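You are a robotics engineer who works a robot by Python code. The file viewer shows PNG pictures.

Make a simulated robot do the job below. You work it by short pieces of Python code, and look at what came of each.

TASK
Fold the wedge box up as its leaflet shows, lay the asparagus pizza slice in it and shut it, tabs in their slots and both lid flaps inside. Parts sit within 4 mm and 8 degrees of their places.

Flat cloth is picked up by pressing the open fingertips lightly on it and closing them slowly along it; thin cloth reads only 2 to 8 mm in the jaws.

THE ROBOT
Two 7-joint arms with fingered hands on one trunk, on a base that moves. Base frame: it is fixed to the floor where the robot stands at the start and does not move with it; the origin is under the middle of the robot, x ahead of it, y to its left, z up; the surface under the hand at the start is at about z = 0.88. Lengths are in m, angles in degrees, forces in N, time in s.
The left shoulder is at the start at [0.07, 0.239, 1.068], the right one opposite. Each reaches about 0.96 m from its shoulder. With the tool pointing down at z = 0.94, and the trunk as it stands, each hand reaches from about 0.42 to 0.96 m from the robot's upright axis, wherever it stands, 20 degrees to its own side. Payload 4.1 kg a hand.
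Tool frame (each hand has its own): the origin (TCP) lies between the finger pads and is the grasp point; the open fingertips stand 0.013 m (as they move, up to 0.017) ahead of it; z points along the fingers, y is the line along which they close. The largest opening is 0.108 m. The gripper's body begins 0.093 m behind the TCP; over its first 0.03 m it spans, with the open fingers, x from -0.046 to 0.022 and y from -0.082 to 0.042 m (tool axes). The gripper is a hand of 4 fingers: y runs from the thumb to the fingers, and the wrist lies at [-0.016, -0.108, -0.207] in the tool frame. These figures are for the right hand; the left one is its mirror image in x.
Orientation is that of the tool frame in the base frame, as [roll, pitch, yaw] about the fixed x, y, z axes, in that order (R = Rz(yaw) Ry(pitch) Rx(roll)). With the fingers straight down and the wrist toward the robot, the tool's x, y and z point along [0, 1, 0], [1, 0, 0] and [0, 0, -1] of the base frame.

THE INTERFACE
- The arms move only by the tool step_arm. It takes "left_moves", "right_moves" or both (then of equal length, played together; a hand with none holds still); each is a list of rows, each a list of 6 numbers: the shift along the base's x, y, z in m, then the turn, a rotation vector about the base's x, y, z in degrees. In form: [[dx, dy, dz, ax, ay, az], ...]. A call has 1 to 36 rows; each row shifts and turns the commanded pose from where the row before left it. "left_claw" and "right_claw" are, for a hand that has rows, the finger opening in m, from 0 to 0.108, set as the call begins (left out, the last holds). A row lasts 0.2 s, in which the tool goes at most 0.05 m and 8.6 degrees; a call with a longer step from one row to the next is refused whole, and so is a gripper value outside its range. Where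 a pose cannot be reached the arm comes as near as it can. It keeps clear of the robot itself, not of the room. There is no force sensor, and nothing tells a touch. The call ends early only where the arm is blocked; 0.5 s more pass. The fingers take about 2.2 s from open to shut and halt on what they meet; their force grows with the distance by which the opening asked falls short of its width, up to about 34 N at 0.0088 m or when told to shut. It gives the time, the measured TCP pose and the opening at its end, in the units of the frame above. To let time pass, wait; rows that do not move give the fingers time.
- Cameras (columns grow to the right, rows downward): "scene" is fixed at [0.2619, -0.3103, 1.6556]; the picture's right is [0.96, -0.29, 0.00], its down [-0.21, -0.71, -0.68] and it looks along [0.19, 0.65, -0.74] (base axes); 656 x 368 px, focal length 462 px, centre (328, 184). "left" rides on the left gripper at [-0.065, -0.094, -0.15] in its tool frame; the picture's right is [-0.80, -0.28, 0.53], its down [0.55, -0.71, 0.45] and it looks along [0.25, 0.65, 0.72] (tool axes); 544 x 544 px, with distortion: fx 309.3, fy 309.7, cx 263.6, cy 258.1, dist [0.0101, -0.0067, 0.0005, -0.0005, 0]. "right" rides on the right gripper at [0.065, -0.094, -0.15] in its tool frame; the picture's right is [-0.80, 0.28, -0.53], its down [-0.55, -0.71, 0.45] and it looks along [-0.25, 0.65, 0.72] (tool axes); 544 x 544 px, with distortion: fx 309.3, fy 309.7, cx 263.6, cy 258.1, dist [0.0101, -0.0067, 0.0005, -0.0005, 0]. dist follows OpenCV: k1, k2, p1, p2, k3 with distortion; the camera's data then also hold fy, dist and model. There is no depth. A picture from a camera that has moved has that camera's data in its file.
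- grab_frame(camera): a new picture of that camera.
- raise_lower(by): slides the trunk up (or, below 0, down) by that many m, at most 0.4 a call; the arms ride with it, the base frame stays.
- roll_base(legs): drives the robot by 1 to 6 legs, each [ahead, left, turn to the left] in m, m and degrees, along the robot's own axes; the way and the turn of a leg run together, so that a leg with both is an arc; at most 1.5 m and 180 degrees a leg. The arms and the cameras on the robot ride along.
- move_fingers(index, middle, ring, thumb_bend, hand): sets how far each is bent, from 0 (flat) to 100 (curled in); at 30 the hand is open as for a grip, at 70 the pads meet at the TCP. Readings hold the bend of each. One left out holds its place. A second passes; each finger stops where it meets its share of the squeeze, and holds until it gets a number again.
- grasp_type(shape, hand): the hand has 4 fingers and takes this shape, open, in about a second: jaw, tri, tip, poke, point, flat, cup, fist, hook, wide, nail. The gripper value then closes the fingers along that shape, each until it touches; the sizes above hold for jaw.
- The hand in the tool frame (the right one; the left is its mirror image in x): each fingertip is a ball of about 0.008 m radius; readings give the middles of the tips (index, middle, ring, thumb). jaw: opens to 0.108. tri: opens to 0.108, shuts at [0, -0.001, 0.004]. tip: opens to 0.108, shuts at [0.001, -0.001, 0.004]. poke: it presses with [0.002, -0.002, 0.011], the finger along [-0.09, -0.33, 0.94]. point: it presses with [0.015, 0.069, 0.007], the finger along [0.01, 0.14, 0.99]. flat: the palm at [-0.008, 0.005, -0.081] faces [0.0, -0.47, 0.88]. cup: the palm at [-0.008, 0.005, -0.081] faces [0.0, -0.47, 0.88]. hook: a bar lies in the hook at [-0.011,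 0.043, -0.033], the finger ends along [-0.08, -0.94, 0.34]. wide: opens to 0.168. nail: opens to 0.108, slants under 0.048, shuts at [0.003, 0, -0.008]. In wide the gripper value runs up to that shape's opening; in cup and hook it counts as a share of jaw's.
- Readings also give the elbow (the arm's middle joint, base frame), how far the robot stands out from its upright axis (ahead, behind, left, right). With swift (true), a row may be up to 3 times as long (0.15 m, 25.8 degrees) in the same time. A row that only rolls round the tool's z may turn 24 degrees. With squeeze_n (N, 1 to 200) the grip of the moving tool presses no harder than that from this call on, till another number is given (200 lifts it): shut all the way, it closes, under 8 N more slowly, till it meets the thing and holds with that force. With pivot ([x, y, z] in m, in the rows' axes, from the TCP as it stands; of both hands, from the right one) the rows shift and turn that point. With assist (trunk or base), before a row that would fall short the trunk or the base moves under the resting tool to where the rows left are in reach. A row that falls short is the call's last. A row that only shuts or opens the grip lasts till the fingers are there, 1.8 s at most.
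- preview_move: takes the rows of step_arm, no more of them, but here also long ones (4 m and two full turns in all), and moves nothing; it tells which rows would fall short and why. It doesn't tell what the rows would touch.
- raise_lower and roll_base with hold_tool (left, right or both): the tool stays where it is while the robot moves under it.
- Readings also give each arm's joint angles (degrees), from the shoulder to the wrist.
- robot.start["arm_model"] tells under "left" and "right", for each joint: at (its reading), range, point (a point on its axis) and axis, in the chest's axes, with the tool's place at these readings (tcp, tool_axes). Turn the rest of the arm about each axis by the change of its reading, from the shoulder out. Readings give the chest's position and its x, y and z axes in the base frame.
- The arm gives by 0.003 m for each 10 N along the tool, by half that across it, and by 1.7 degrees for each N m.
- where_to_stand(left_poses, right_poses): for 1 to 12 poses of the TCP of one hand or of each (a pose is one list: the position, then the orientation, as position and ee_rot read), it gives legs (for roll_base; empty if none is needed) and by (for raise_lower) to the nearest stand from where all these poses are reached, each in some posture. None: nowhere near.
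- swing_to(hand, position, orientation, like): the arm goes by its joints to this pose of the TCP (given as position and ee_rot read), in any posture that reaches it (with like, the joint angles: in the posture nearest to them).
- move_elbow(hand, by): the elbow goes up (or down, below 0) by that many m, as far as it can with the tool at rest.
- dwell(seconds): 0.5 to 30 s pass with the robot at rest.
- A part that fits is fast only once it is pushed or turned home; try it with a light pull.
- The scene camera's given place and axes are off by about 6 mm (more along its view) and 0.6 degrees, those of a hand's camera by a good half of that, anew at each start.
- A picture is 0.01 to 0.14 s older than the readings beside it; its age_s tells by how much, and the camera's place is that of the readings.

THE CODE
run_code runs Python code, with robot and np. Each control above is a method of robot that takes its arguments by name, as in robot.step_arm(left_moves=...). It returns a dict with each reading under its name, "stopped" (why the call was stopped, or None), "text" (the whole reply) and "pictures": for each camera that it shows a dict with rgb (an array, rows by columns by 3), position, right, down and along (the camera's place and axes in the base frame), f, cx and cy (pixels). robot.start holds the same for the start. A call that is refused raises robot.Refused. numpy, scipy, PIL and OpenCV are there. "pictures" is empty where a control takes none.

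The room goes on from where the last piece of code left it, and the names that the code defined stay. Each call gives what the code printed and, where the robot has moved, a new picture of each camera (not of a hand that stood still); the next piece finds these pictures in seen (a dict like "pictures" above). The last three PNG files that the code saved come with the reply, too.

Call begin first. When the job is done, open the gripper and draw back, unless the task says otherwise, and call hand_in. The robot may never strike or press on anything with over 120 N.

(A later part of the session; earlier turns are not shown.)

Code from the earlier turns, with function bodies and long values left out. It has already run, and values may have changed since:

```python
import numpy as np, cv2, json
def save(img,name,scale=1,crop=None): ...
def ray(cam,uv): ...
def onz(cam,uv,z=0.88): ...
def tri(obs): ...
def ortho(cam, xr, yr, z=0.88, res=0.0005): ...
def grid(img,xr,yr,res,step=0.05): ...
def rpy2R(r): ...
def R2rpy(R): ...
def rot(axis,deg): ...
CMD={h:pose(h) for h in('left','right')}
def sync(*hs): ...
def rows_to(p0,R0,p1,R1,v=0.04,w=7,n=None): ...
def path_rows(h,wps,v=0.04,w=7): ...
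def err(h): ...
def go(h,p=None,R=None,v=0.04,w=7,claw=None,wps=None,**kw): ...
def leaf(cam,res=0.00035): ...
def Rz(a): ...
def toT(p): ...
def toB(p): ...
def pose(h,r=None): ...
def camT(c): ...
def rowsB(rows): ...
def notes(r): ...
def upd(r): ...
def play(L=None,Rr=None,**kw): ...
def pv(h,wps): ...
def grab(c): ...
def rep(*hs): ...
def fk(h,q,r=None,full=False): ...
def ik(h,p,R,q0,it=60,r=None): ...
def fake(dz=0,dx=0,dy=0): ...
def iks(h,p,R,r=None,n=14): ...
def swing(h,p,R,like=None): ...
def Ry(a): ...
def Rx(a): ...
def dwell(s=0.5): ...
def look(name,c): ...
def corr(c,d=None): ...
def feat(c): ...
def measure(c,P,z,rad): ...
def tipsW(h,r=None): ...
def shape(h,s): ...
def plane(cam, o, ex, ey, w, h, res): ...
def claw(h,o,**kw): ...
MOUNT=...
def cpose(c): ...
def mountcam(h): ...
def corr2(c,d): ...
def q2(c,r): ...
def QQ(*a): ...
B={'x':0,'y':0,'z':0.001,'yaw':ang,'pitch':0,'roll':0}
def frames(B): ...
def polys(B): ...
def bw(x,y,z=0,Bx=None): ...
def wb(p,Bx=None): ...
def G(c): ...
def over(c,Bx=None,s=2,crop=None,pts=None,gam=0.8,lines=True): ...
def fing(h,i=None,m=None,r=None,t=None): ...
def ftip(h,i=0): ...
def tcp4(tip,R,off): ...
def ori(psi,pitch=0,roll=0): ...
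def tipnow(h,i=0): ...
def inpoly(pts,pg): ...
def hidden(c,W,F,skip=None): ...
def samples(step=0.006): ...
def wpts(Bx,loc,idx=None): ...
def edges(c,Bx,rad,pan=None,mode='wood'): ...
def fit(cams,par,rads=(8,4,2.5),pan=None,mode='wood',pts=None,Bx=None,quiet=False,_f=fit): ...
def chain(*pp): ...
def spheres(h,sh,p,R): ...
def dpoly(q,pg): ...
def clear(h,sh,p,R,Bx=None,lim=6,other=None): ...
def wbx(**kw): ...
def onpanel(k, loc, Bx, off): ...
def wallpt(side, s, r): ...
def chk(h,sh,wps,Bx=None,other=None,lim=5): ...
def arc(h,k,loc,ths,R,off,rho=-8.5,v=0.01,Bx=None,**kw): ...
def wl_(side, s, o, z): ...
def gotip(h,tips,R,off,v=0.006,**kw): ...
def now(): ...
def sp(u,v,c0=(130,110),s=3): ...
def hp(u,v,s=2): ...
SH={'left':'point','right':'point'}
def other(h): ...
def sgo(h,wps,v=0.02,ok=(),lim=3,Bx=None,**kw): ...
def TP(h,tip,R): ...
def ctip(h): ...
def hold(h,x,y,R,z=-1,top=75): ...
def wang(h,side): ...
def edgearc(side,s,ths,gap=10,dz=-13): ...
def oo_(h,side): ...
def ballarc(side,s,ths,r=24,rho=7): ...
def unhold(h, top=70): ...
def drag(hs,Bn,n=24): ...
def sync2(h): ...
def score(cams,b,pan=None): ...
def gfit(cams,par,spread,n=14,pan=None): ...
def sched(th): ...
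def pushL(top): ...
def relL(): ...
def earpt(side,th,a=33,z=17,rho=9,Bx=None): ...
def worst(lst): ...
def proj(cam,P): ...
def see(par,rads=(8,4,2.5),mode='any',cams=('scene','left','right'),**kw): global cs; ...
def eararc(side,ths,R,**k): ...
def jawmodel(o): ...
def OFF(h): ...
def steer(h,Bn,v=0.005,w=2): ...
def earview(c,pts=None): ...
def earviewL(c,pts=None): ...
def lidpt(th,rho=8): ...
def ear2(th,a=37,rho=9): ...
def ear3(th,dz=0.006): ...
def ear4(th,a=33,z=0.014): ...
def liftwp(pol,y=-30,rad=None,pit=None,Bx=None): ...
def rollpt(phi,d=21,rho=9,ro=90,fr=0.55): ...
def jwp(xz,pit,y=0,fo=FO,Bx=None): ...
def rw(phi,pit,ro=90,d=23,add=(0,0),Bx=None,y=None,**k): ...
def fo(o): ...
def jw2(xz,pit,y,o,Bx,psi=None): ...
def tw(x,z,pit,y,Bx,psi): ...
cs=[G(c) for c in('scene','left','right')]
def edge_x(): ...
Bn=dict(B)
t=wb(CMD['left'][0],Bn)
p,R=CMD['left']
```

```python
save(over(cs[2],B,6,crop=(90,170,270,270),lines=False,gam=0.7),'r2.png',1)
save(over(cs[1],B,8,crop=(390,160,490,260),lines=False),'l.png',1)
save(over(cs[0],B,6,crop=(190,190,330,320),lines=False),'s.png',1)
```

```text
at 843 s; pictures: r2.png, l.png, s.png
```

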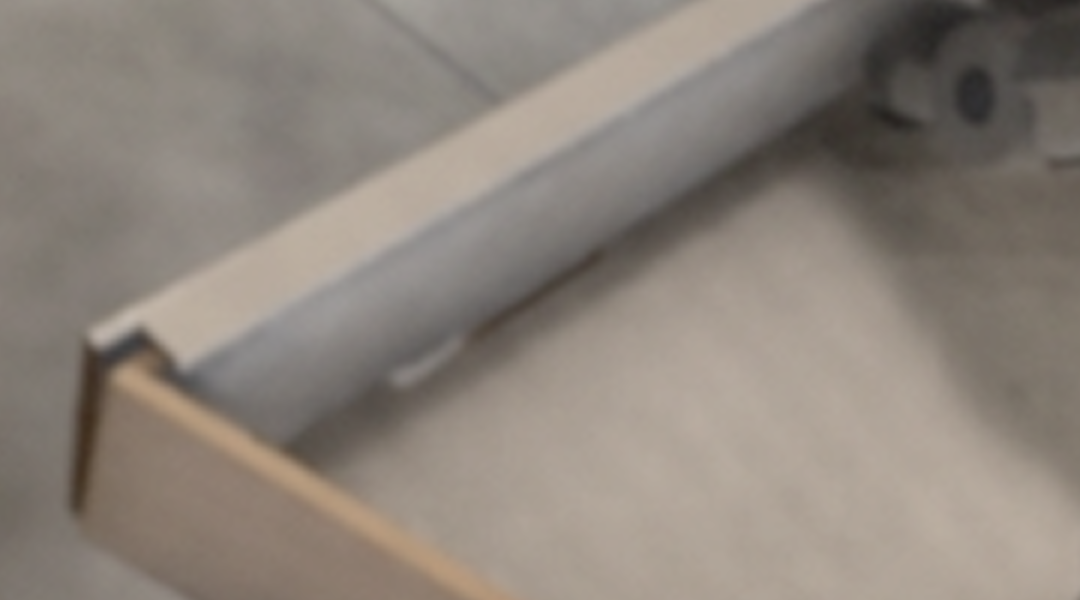

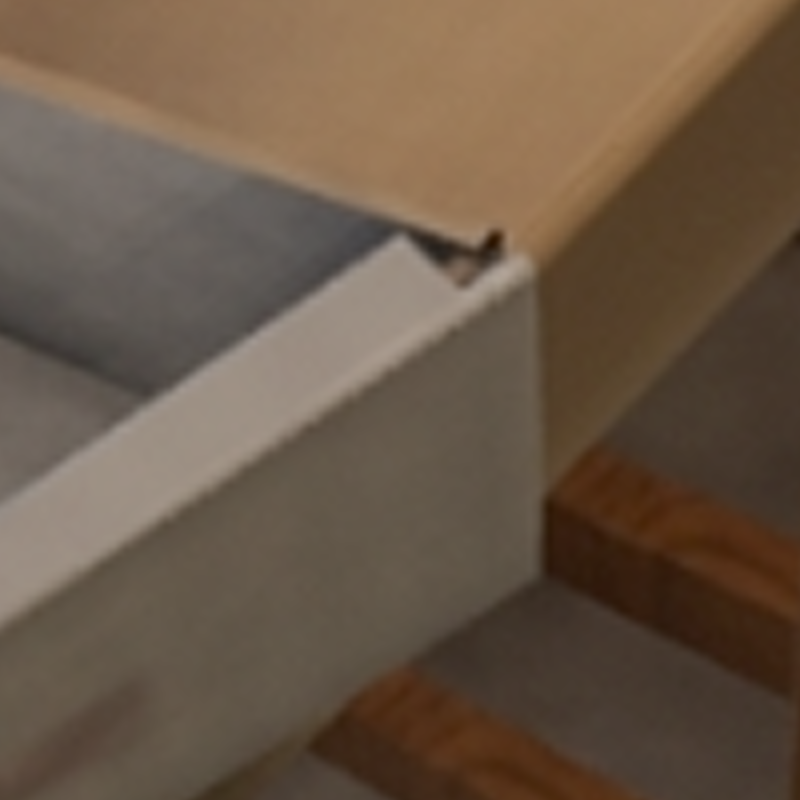

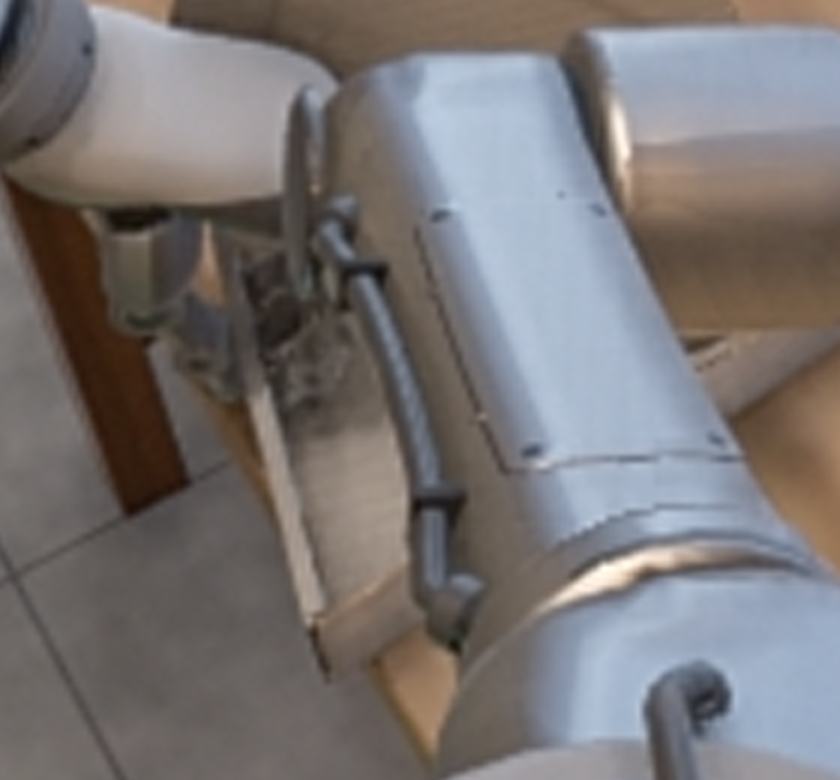

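```python
Pa,e=tri([(cs[2],(90+184/6-.4,170+372/6-.4)),(cs[1],(390+402/8-.45,160+234/8-.45))]);print(wb(Pa),e)
Pb,e=tri([(cs[2],(90+146/6-.4,170+330/6-.4)),(cs[1],(390+463/8-.45,160+290/8-.45))]);print(wb(Pb),e)
Pc,e=tri([(cs[2],(90+89/6-.4,170+338/6-.4)),(cs[1],(390+533/8-.45,160+266/8-.45))]);print(wb(Pc),e)
Pd,e=tri([(cs[2],(90+73/6-.4,170+512/6-.4)),(cs[1],(390+543/8-.45,160+573/8-.45))]);print(wb(Pd),e)
d=wb(Pa)-wb(Pb);print(d,np.degrees(np.arctan2(d[2],d[0])))
```

```text
[  5.3 -80.6  37.3] [array([-1.6, -0.1]), array([-1.6,  0.1])]
[  0.8 -80.5  36.3] [array([-2.1, -0.2]), array([-2.2,  0.1])]
[ -0.6 -83.9  36.3] [array([-1.7, -0.1]), array([-1.7,  0.1])]
[  0.1 -83.2  -0.1] [array([-2. , -0.1]), array([-2.1,  0. ])]
[ 4.5 -0.1  1. ] 12.528807709151511
at 843 s; pictures: none, as the robot has not moved
```

```python
p,R=CMD['left']
go('left',p+[0,0,-0.001],ori(-16.5,10),v=0.002,w=2)
fing('left',71,71,71,68)
fing('left',66,66,66,66)
edge_x()
save(over(cs[2],B,6,crop=(90,170,270,270),lines=False,gam=0.7),'r2.png',1)
fing('left',58,58,58,62)
edge_x()
save(over(cs[2],B,3,crop=(80,100,400,300),lines=False),'r.png',1)
save(over(cs[1],B,2,crop=(100,100,544,400),lines=False),'l.png',1)
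```

```text
{'x': 8.4, 'y': 35.1, 'yaw': -16.4, 'ro': 87.7, 'wl': 90.7} [154, 78, 124]
0.0209 [65.0, 66.0, 66.0, 65.0] [[18.3, 9.6, 8.5], [18.1, 34.0, 9.0], [20.3, 50.3, 14.3], [-13.2, 24.1, 15.4]] (array([-0.3,  0.9, -1.7]), array([-0.2, -0.2, -0.1]))
{'x': 10.4, 'y': 35.2, 'yaw': -17.1, 'ro': 87.6, 'wl': 91.2} [157, 79, 119]
0.0343 [54.0, 57.0, 57.0, 63.0] [[33.6, 12.4, 9.5], [29.7, 31.0, 11.3], [31.5, 48.8, 13.9], [-13.3, 21.8, 17.0]] (array([-0.2, -0.8,  0.7]), array([-0.4, -0.5, -0.1]))
at 848 s; pictures: scene, left, r2.png, r.png, l.png
```

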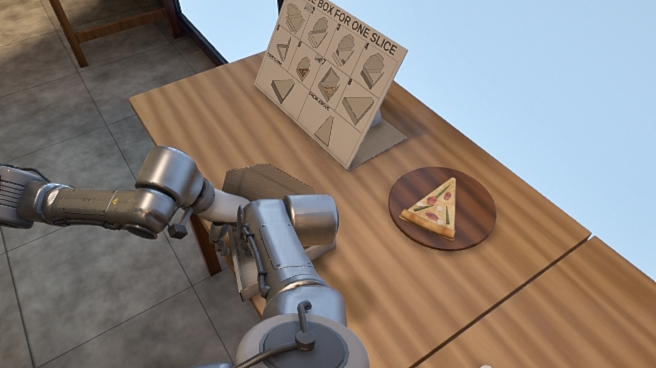

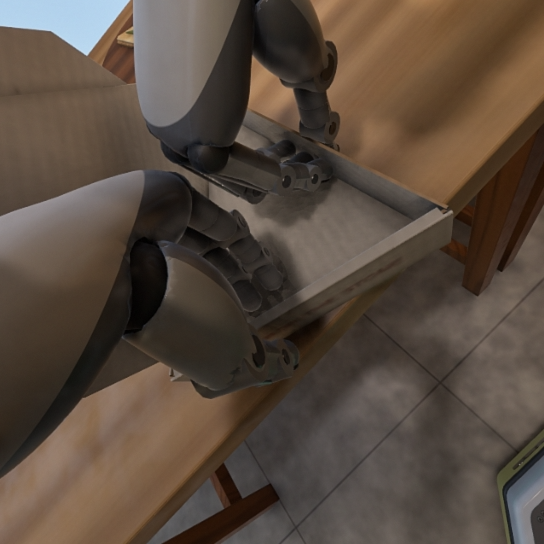

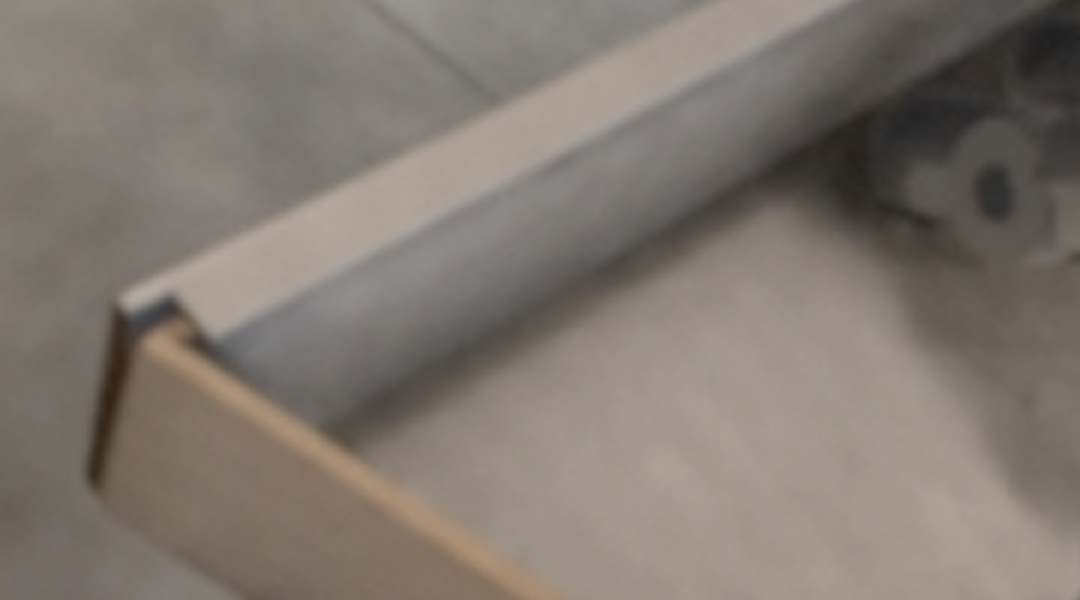

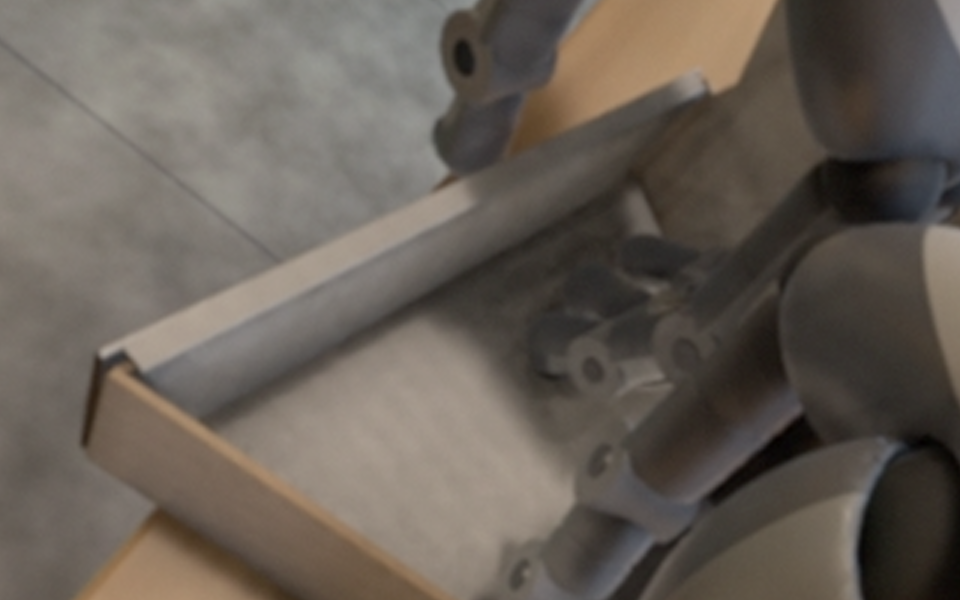

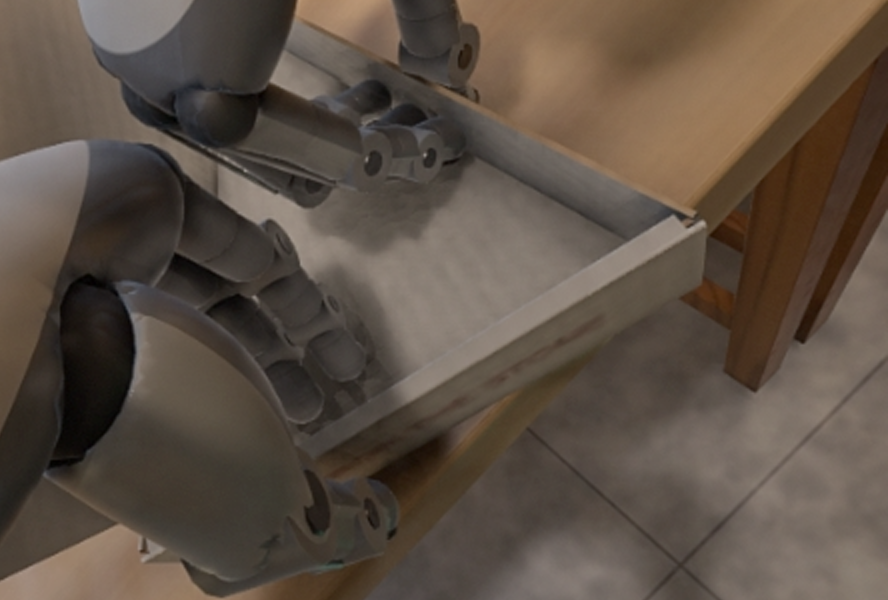

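```python
p,R=CMD['left']
go('left',wps=[(p+[0,0,0.006],ori(-16.5,3)),(p+[0,0.002,0.035],ori(-16.5,-3)),(p+[-0.01,0.004,0.06],ori(-16.5,-5))],v=0.008,w=3)
shape('left','jaw') if False else None
claw('left',0.03);SH['left']='jaw30'
go('left',CMD['left'][0]+[-0.05,0.02,0.01],v=0.02)
B.update(ro=88,rs=90,ri=90,el=109,er=109)
cs=[G(c) for c in('scene','left','right')];gfit(cs,['x','y','yaw','ro','wl','wr'],{'yaw':2,'x':0.003,'y':0.003},n=6)
save(over(cs[2],B,3,crop=(80,100,400,300),lines=False),'r2.png',1)
save(over(cs[2],B,3,crop=(80,100,400,300)),'r.png',1)
save(over(cs[1],B,2,crop=(100,50,544,350)),'l.png',1)
```

```text
{'x': 7.7, 'y': 35.2, 'yaw': -16.2, 'ro': 89.1, 'wl': 90.7, 'wr': 89.1} [168, 164, 120]
at 853 s; pictures: scene, left, r2.png, r.png, l.png
```

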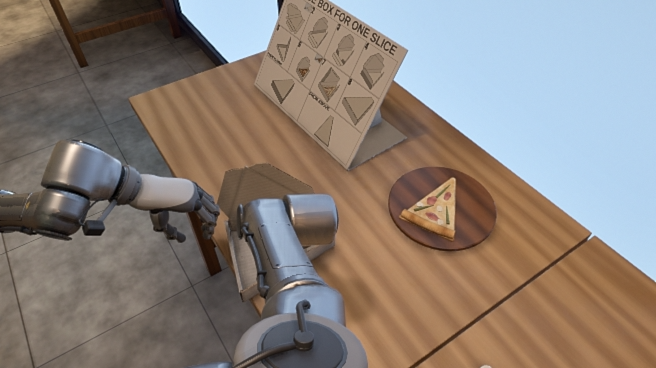

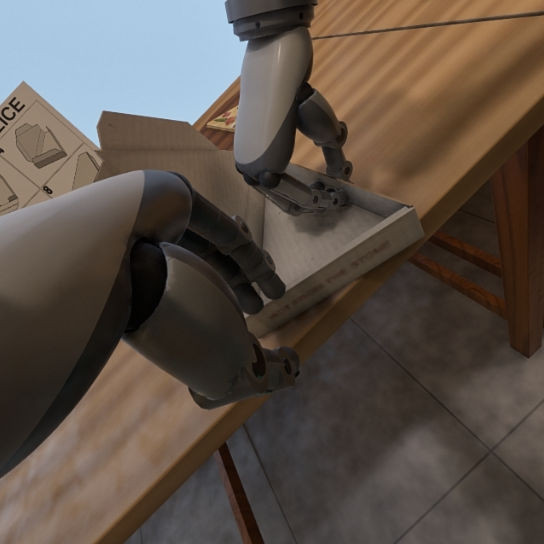

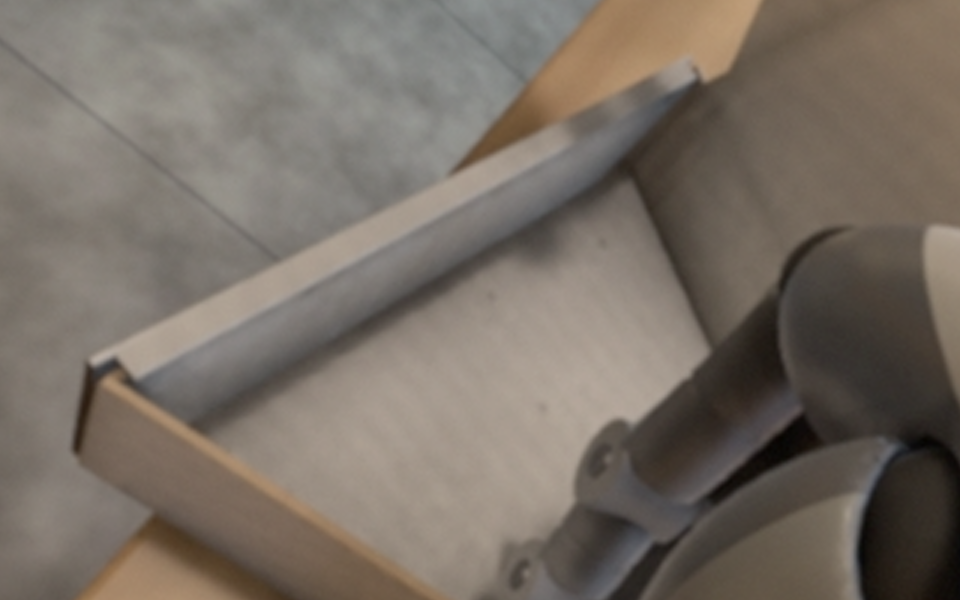

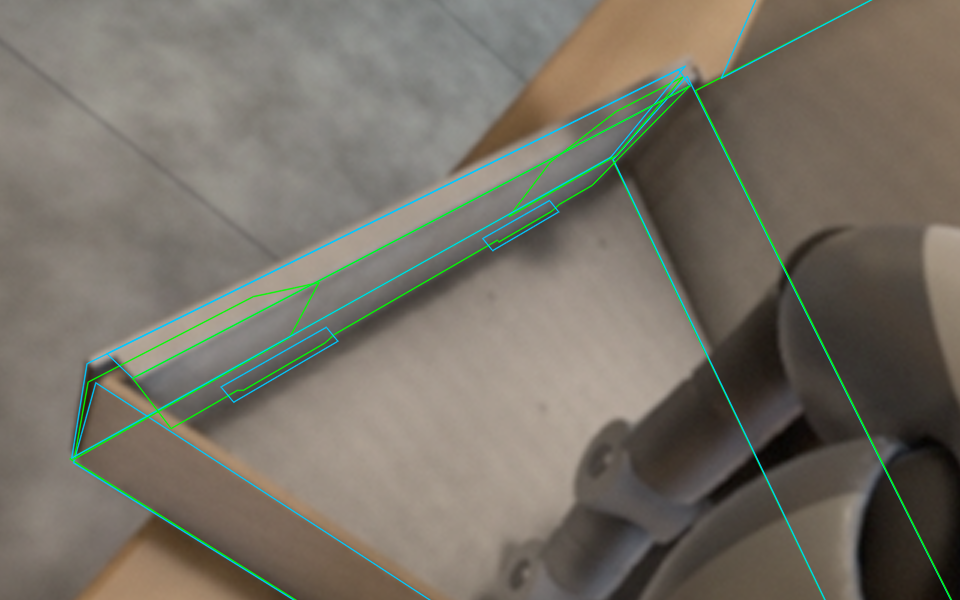

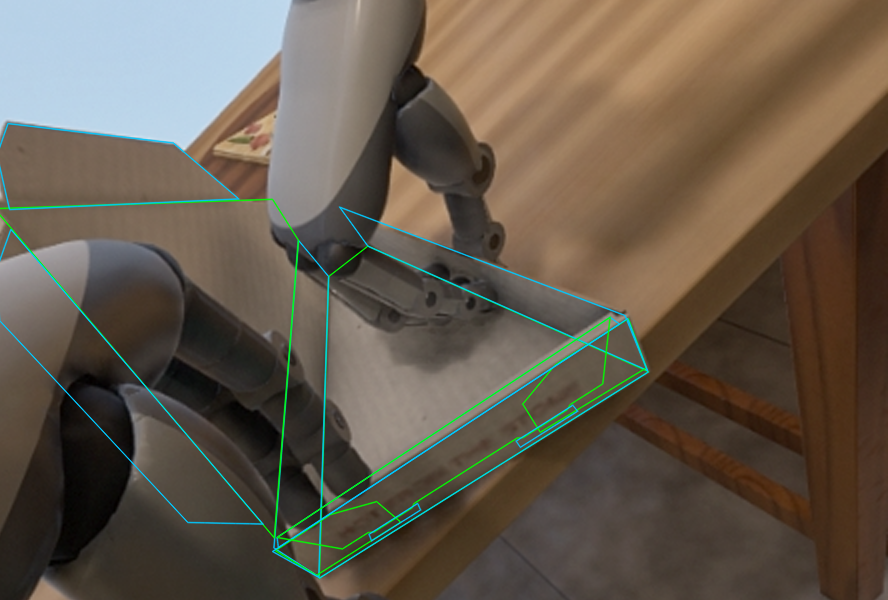

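```python
go('left',CMD['left'][0]+[0.0,0.05,0.03],v=0.02)
def carry(h,B0,Bn,dz=0.0,v=0.01):
    p,R=CMD[h];Q=Rz(Bn['yaw']-B0['yaw']);o0=np.array([B0['x'],B0['y'],0]);o1=np.array([Bn['x'],Bn['y'],0])
    return (o1+Q@(p-o0)+[0,0,dz],Q@R)
Bn=wbx(x=0.075,y=0.03,yaw=-10)
w=carry('right',B,Bn);print(pv('right',[w]))
go('right',*w,v=0.006,w=1)
B.update(Bn)
cs=[G(c) for c in('scene','left','right')];gfit(cs,['x','y','yaw','ro','wl','wr'],{'yaw':3,'x':0.003,'y':0.003},n=6)
save(over(cs[2],B,2,crop=(0,0,544,544)),'r.png',1)
save(over(cs[1],B,2,crop=(100,0,544,350)),'l.png',1)
```

```text
every row is in reach
{'x': 81.1, 'y': 30.0, 'yaw': -10.1, 'ro': 80.1, 'wl': 90.6, 'wr': 89.7} [138, 122, 176]
at 858 s; pictures: scene, right, left, r.png, l.png
```

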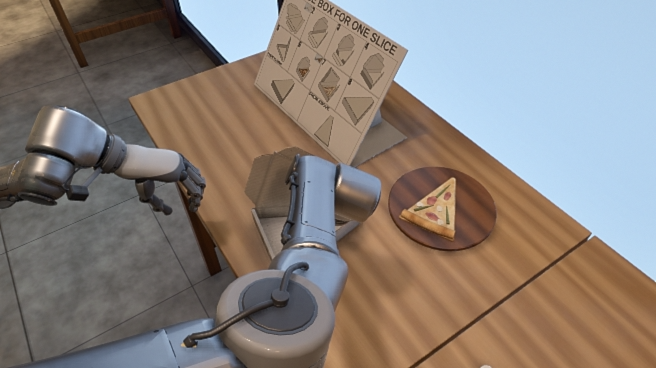

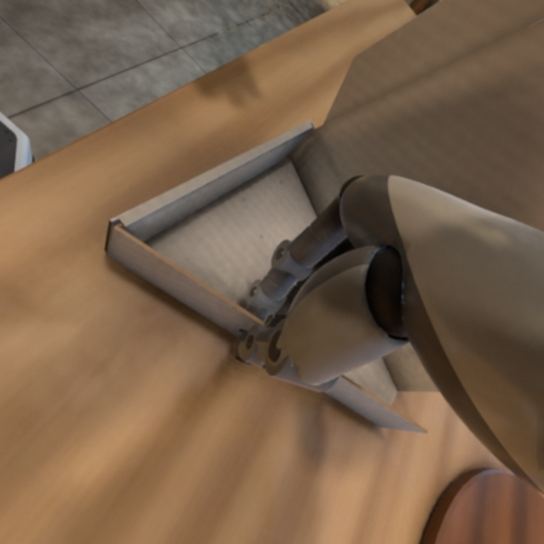

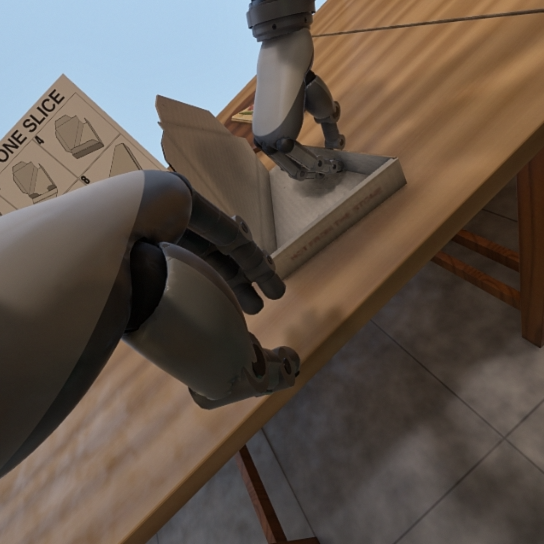

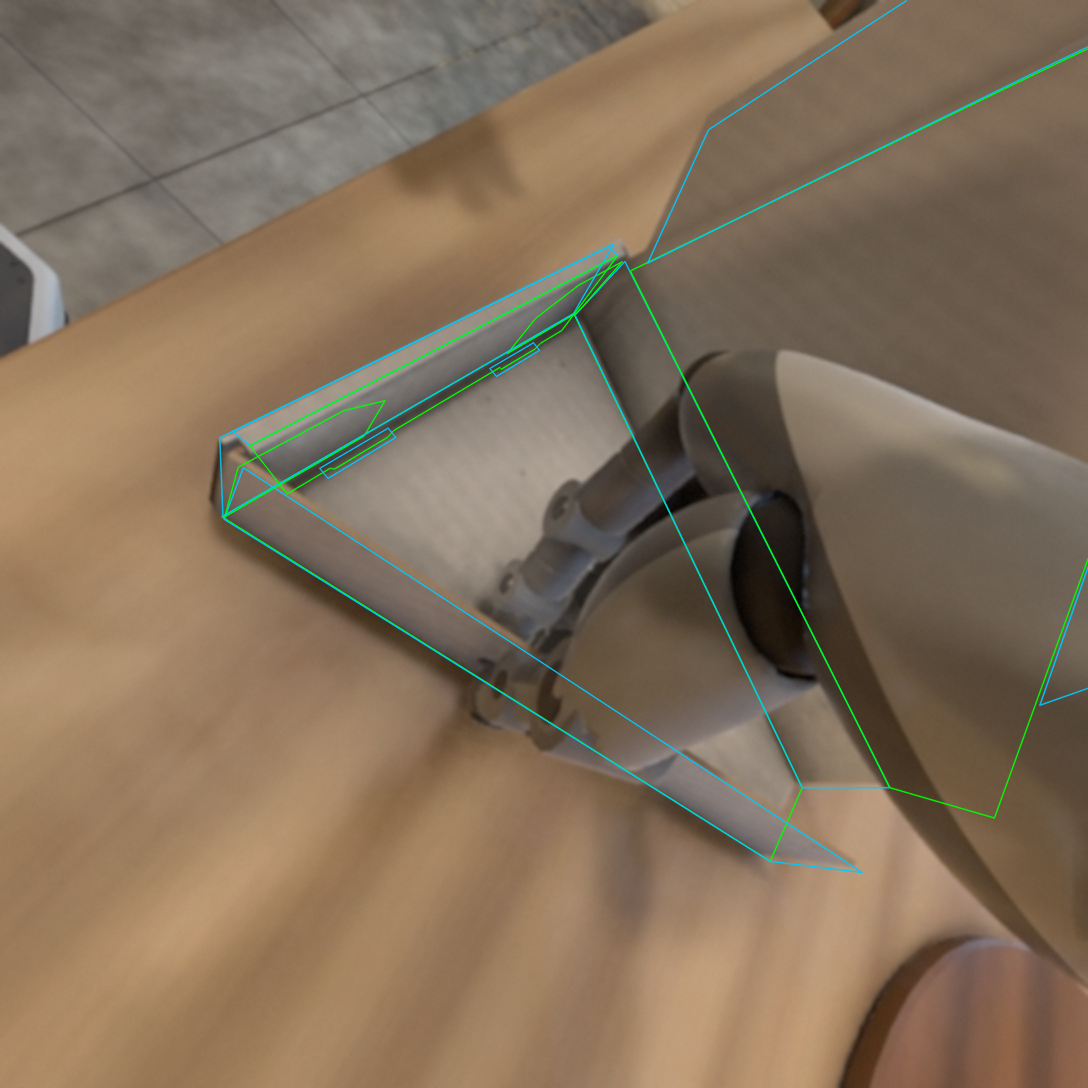

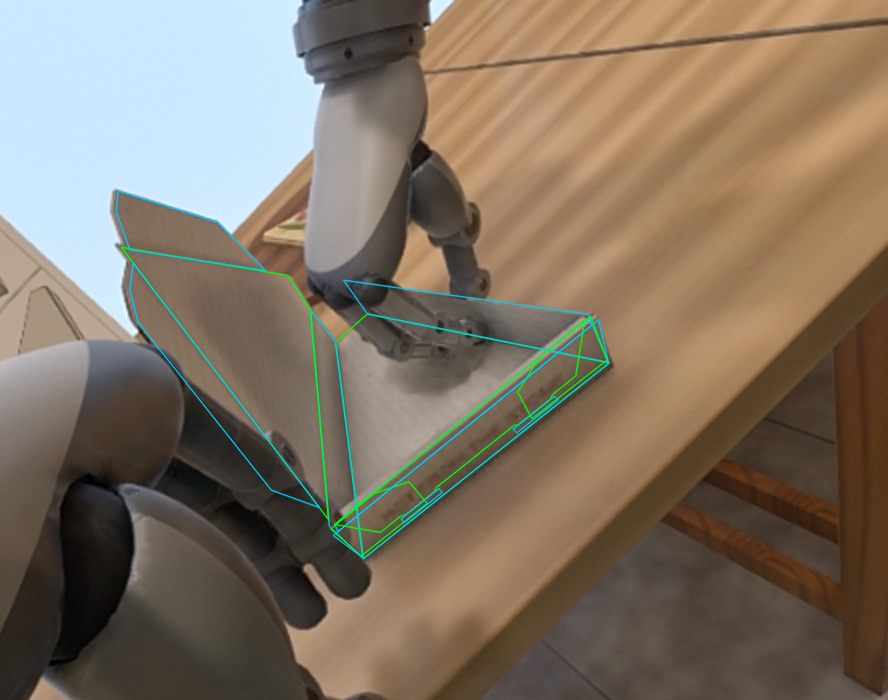

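```python
B.update(Bn);B.update(ro=88.5,wr=90,wl=90.7)
claw('right',0.022,squeeze_n=200);SH['right']='jaw20'
p,R=CMD['right']
go('right',p+[0,0,0.05],v=0.008)
go('right',CMD['right'][0]+[0.0,-0.06,0.04],v=0.02)
cs=[G(c) for c in('scene','left','right')];gfit(cs,['x','y','yaw','lid','wr'],{'yaw':3,'x':0.003,'y':0.003},n=6)
save(over(cs[2],B,2,crop=(50,0,544,400)),'r.png',1)
save(over(cs[1],B,2,crop=(100,0,544,350)),'l.png',1)
```

```text
{'x': 76.6, 'y': 31.6, 'yaw': -10.2, 'lid': -1.1, 'wr': 91.9} [140, 127, 132]
at 863 s; pictures: scene, right, r.png, l.png
```

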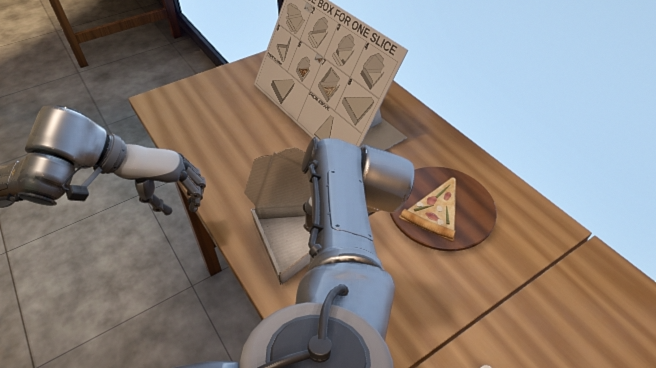

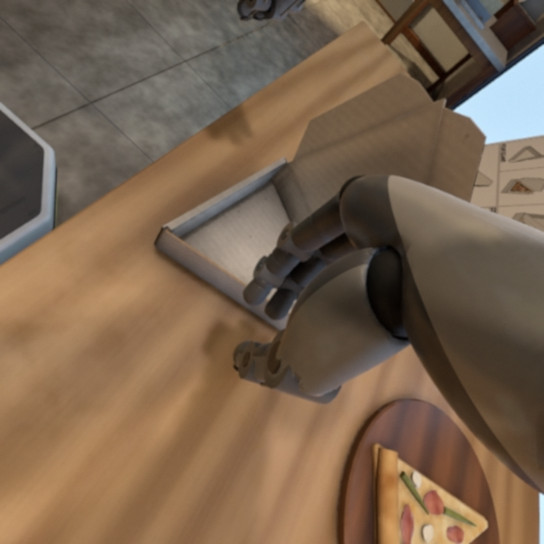

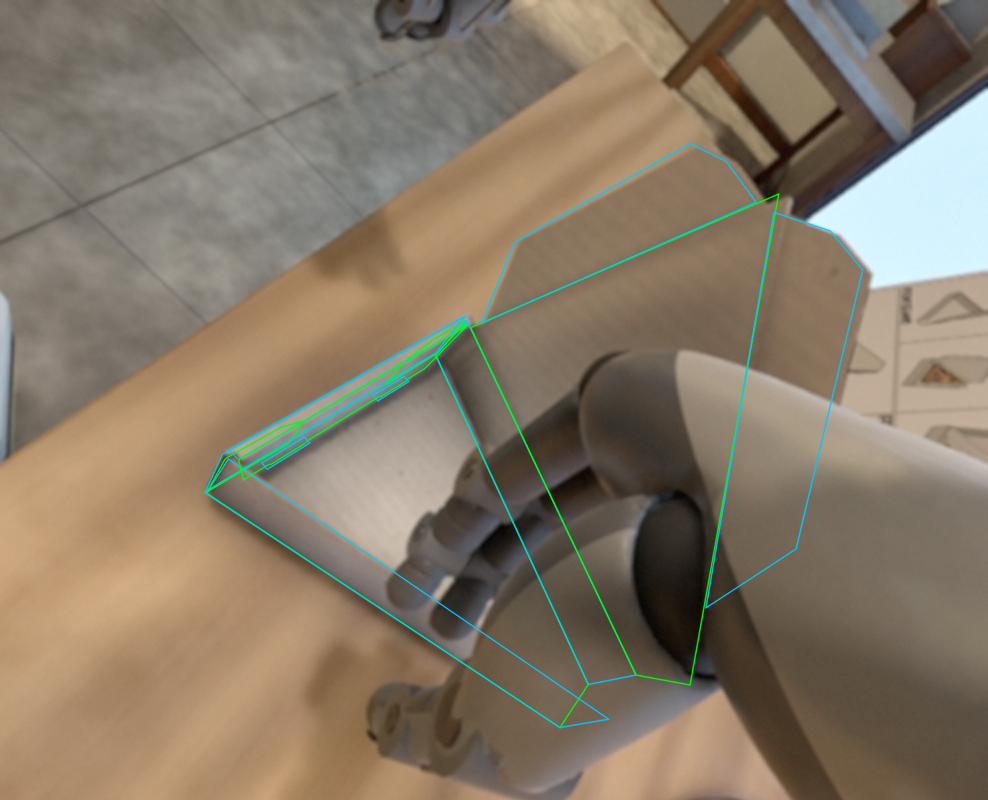

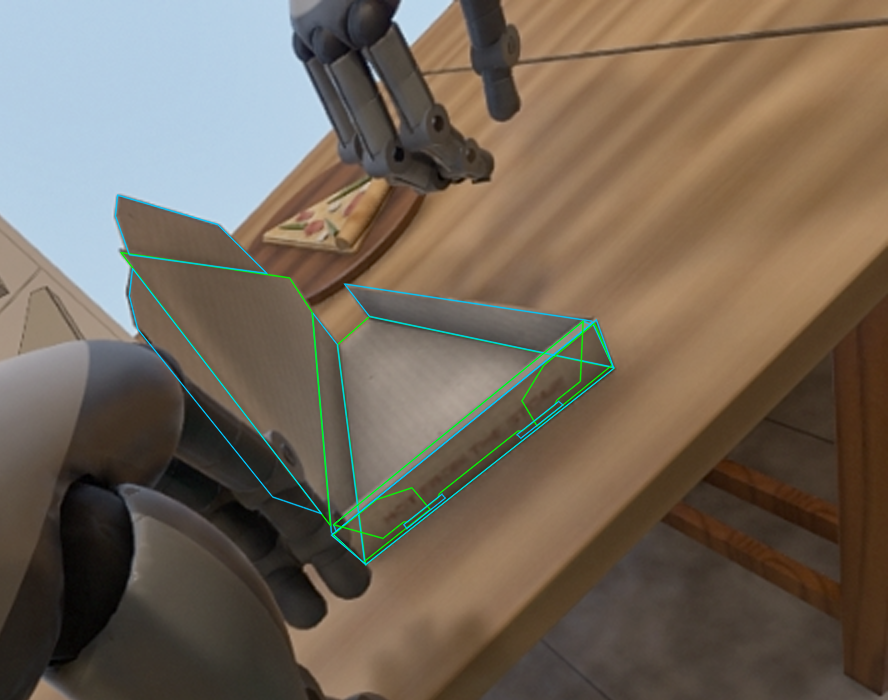

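```python
def campose(h,cpos,target,up=(0,0,1),spin=0):
    # tool pose that puts the hand's camera at cpos looking at target, rolled by spin
    t,M=MOUNT[h];a=np.array(target,float)-cpos;a/=np.linalg.norm(a)
    best=None
    for s in range(0,360,5):
        r=np.cross(a,[0.01,0.02,1.]);r/=np.linalg.norm(r);r=rot(a,s)@r;d=np.cross(a,r)
        R=np.stack([r,d,a],1)@M.T if False else np.stack([r,d,a],1)@np.linalg.inv(M)
        sc=-R[2,2]
        if best is None or sc>best[0]: best=(sc,R)
    R=rot(a,spin)@best[1];return (np.array(cpos)-R@t,R)
print(MOUNT['right'])
R=ori(125,-10);p=bw(150,-60,70)
w=[(CMD['right'][0]+[0.06,0,0],ori(110,0)),(p,R)]
print(pv('right',w),chk('right','jaw20',w,None,other('right'),10), wb(p+R@MOUNT['right'][0]))
```

```text
(array([ 0.065, -0.094, -0.15 ]), array([[-0.7978, -0.5492, -0.2489],
       [ 0.2832, -0.7057,  0.6495],
       [-0.5323,  0.4476,  0.7185]]))
right hand would fall short: row 2 (row 2: the arm is stretched; short by 0.039 m and 14.0 degrees; no clear posture reaches the last pose from here; it does with the base 0.1 m ahead and 0.0 to the left and the trunk moved by -0.15; it does with the tool turned by [3.0, -30.0, -4.0] degrees about the base axes; with assist the robot looks for a place from which the rows are in reach) {} [ 188.3 -189.7  201.4]
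at 863 s; pictures: scene
```

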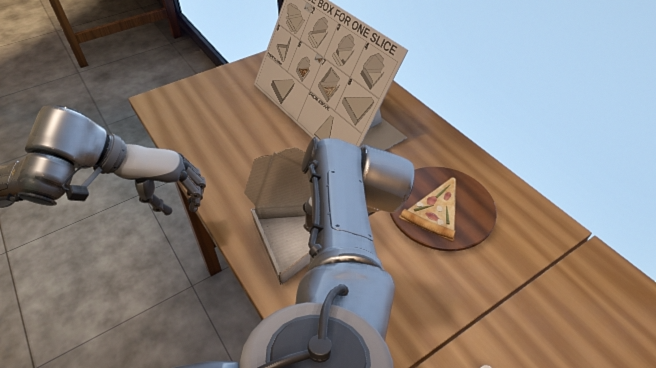

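```python
claw('left',0.0,squeeze_n=15);SH['left']='jaw0'
R=ori(B['yaw'],0)
sgo('left',[(bw(-30,10,75),R),(bw(-3,0,60),R)],v=0.02)
sgo('right',[(bw(70,-100,60),ori(90,5))],v=0.02)
def zoomat(c,P,half=40,s=6,gam=0.7):
    u=proj(c,P)[0].astype(int);cr=(max(0,u[0]-half),max(0,u[1]-half),u[0]+half,u[1]+half);return over(c,B,s,crop=cr,lines=False,gam=gam),cr
see(['x','y','yaw','lid'])
a0=zoomat(cs[2],bw(3,-70,25),45)[0];b0=zoomat(cs[1],bw(3,-75,30),45)[0]
go('left',bw(-3,0,45),v=0.003)
print(wb(tipsW('left')),err('left'))
c1=G('right');c2=G('left')
a1=zoomat(c1,bw(3,-70,25),45)[0];b1=zoomat(c2,bw(3,-75,30),45)[0]
go('left',bw(-3,0,60),v=0.004)
see(['x','y','yaw','lid'])
a2=zoomat(cs[2],bw(3,-70,25),45)[0];b2=zoomat(cs[1],bw(3,-75,30),45)[0]
save(np.vstack([np.hstack([a0,a1,a2]),np.hstack([b0,b1,b2])]),'z.png')
```

```text
869.0 {'x': 77.3, 'y': 30.3, 'yaw': -10.4, 'lid': -1.5} [114, 96, 121]
[[-0.4 -6.5 45.9]
 [-0.9 10.3 46.2]
 [ 1.7 27.7 49.4]
 [-7.3 -0.4 45.7]] (array([0.4, 1.2, 4.4]), array([-0.1, -0.6,  0.1]))
872.0 {'x': 76.4, 'y': 28.9, 'yaw': -10.4, 'lid': -1.6} [115, 113, 119]
at 872 s; pictures: scene, right, left, z.png
```

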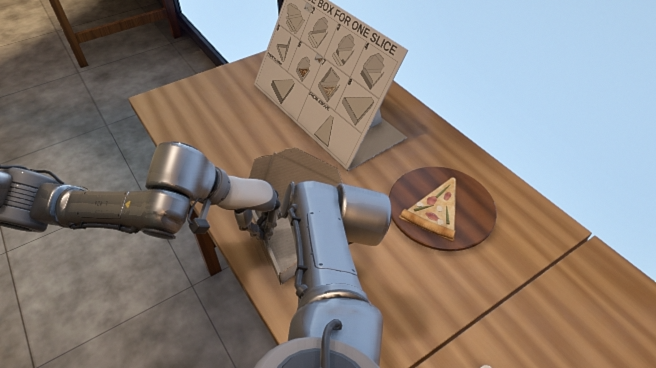

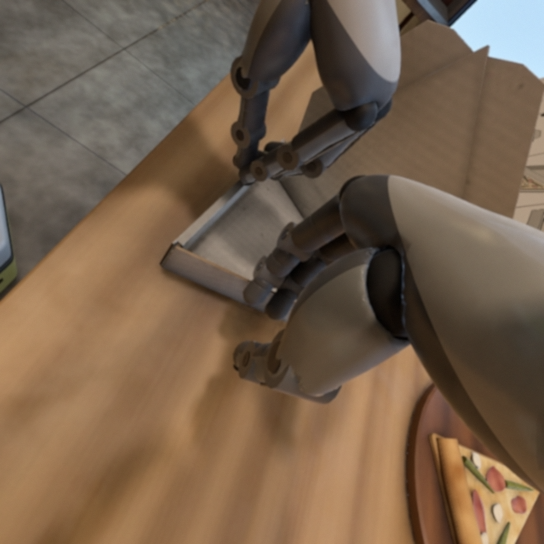

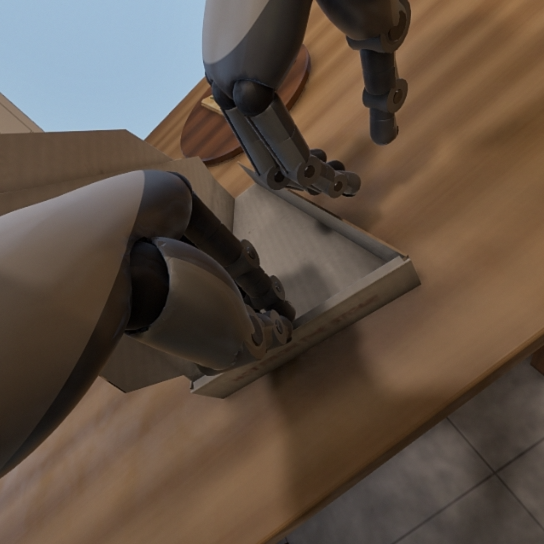

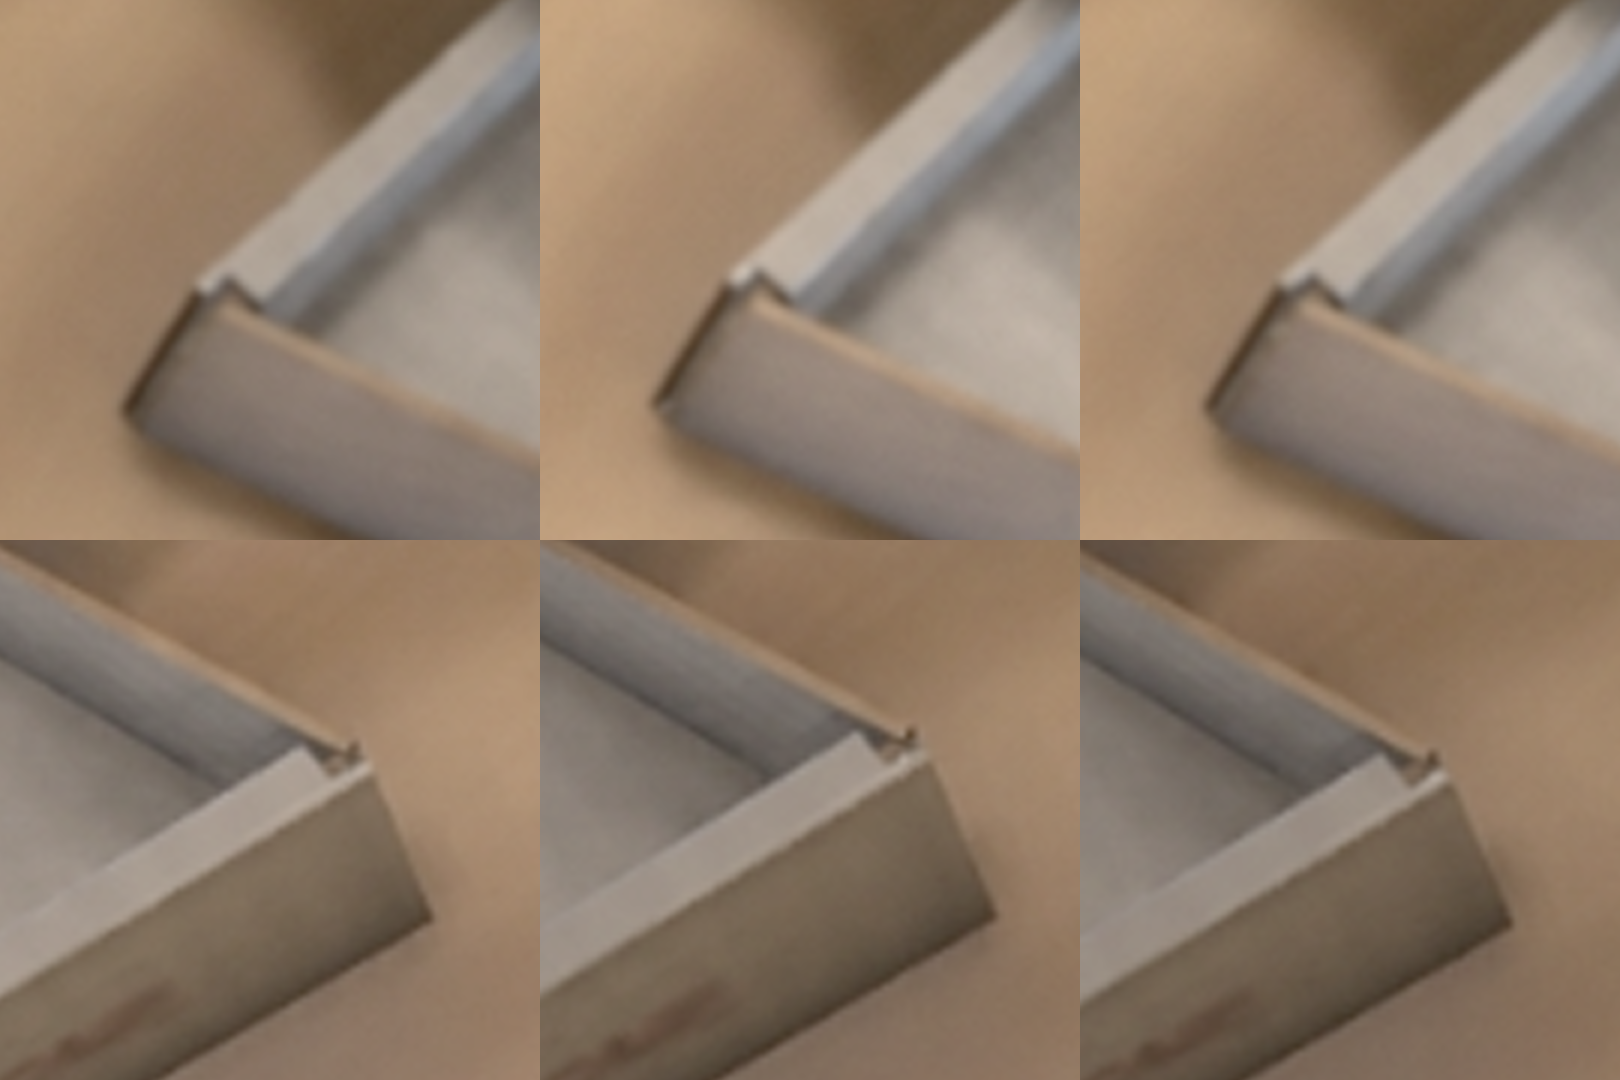

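```python
R=ori(B['yaw'],0)
go('left',bw(4.0,0,58),R,v=0.005)
go('left',bw(4.0,0,47.3),v=0.002)
print(wb(tipsW('left')),err('left'))
c1=G('right');c2=G('left')
a1=zoomat(c1,bw(3,-70,25),45)[0];b1=zoomat(c2,bw(3,-75,30),45)[0];m1=zoomat(c1,bw(3,0,40),45)[0]
go('left',bw(4,0,60),v=0.004)
see(['x','y','yaw','lid'])
a2=zoomat(cs[2],bw(3,-70,25),45)[0];b2=zoomat(cs[1],bw(3,-75,30),45)[0];m2=zoomat(cs[2],bw(3,0,40),45)[0]
save(np.vstack([np.hstack([m1,a1,a2]),np.hstack([m2,b1,b2])]),'z.png')
```

```text
[[ 8.6 -7.5 43.5]
 [ 6.2 10.4 45.5]
 [ 9.2 27.1 48.7]
 [ 0.8 -1.3 46.2]] (array([0.8, 0.5, 1.2]), array([ 0.3, -0.6,  0.3]))
876.2 {'x': 77.2, 'y': 29.0, 'yaw': -10.8, 'lid': -2.8} [126, 107, 126]
at 876 s; pictures: scene, left, z.png
```

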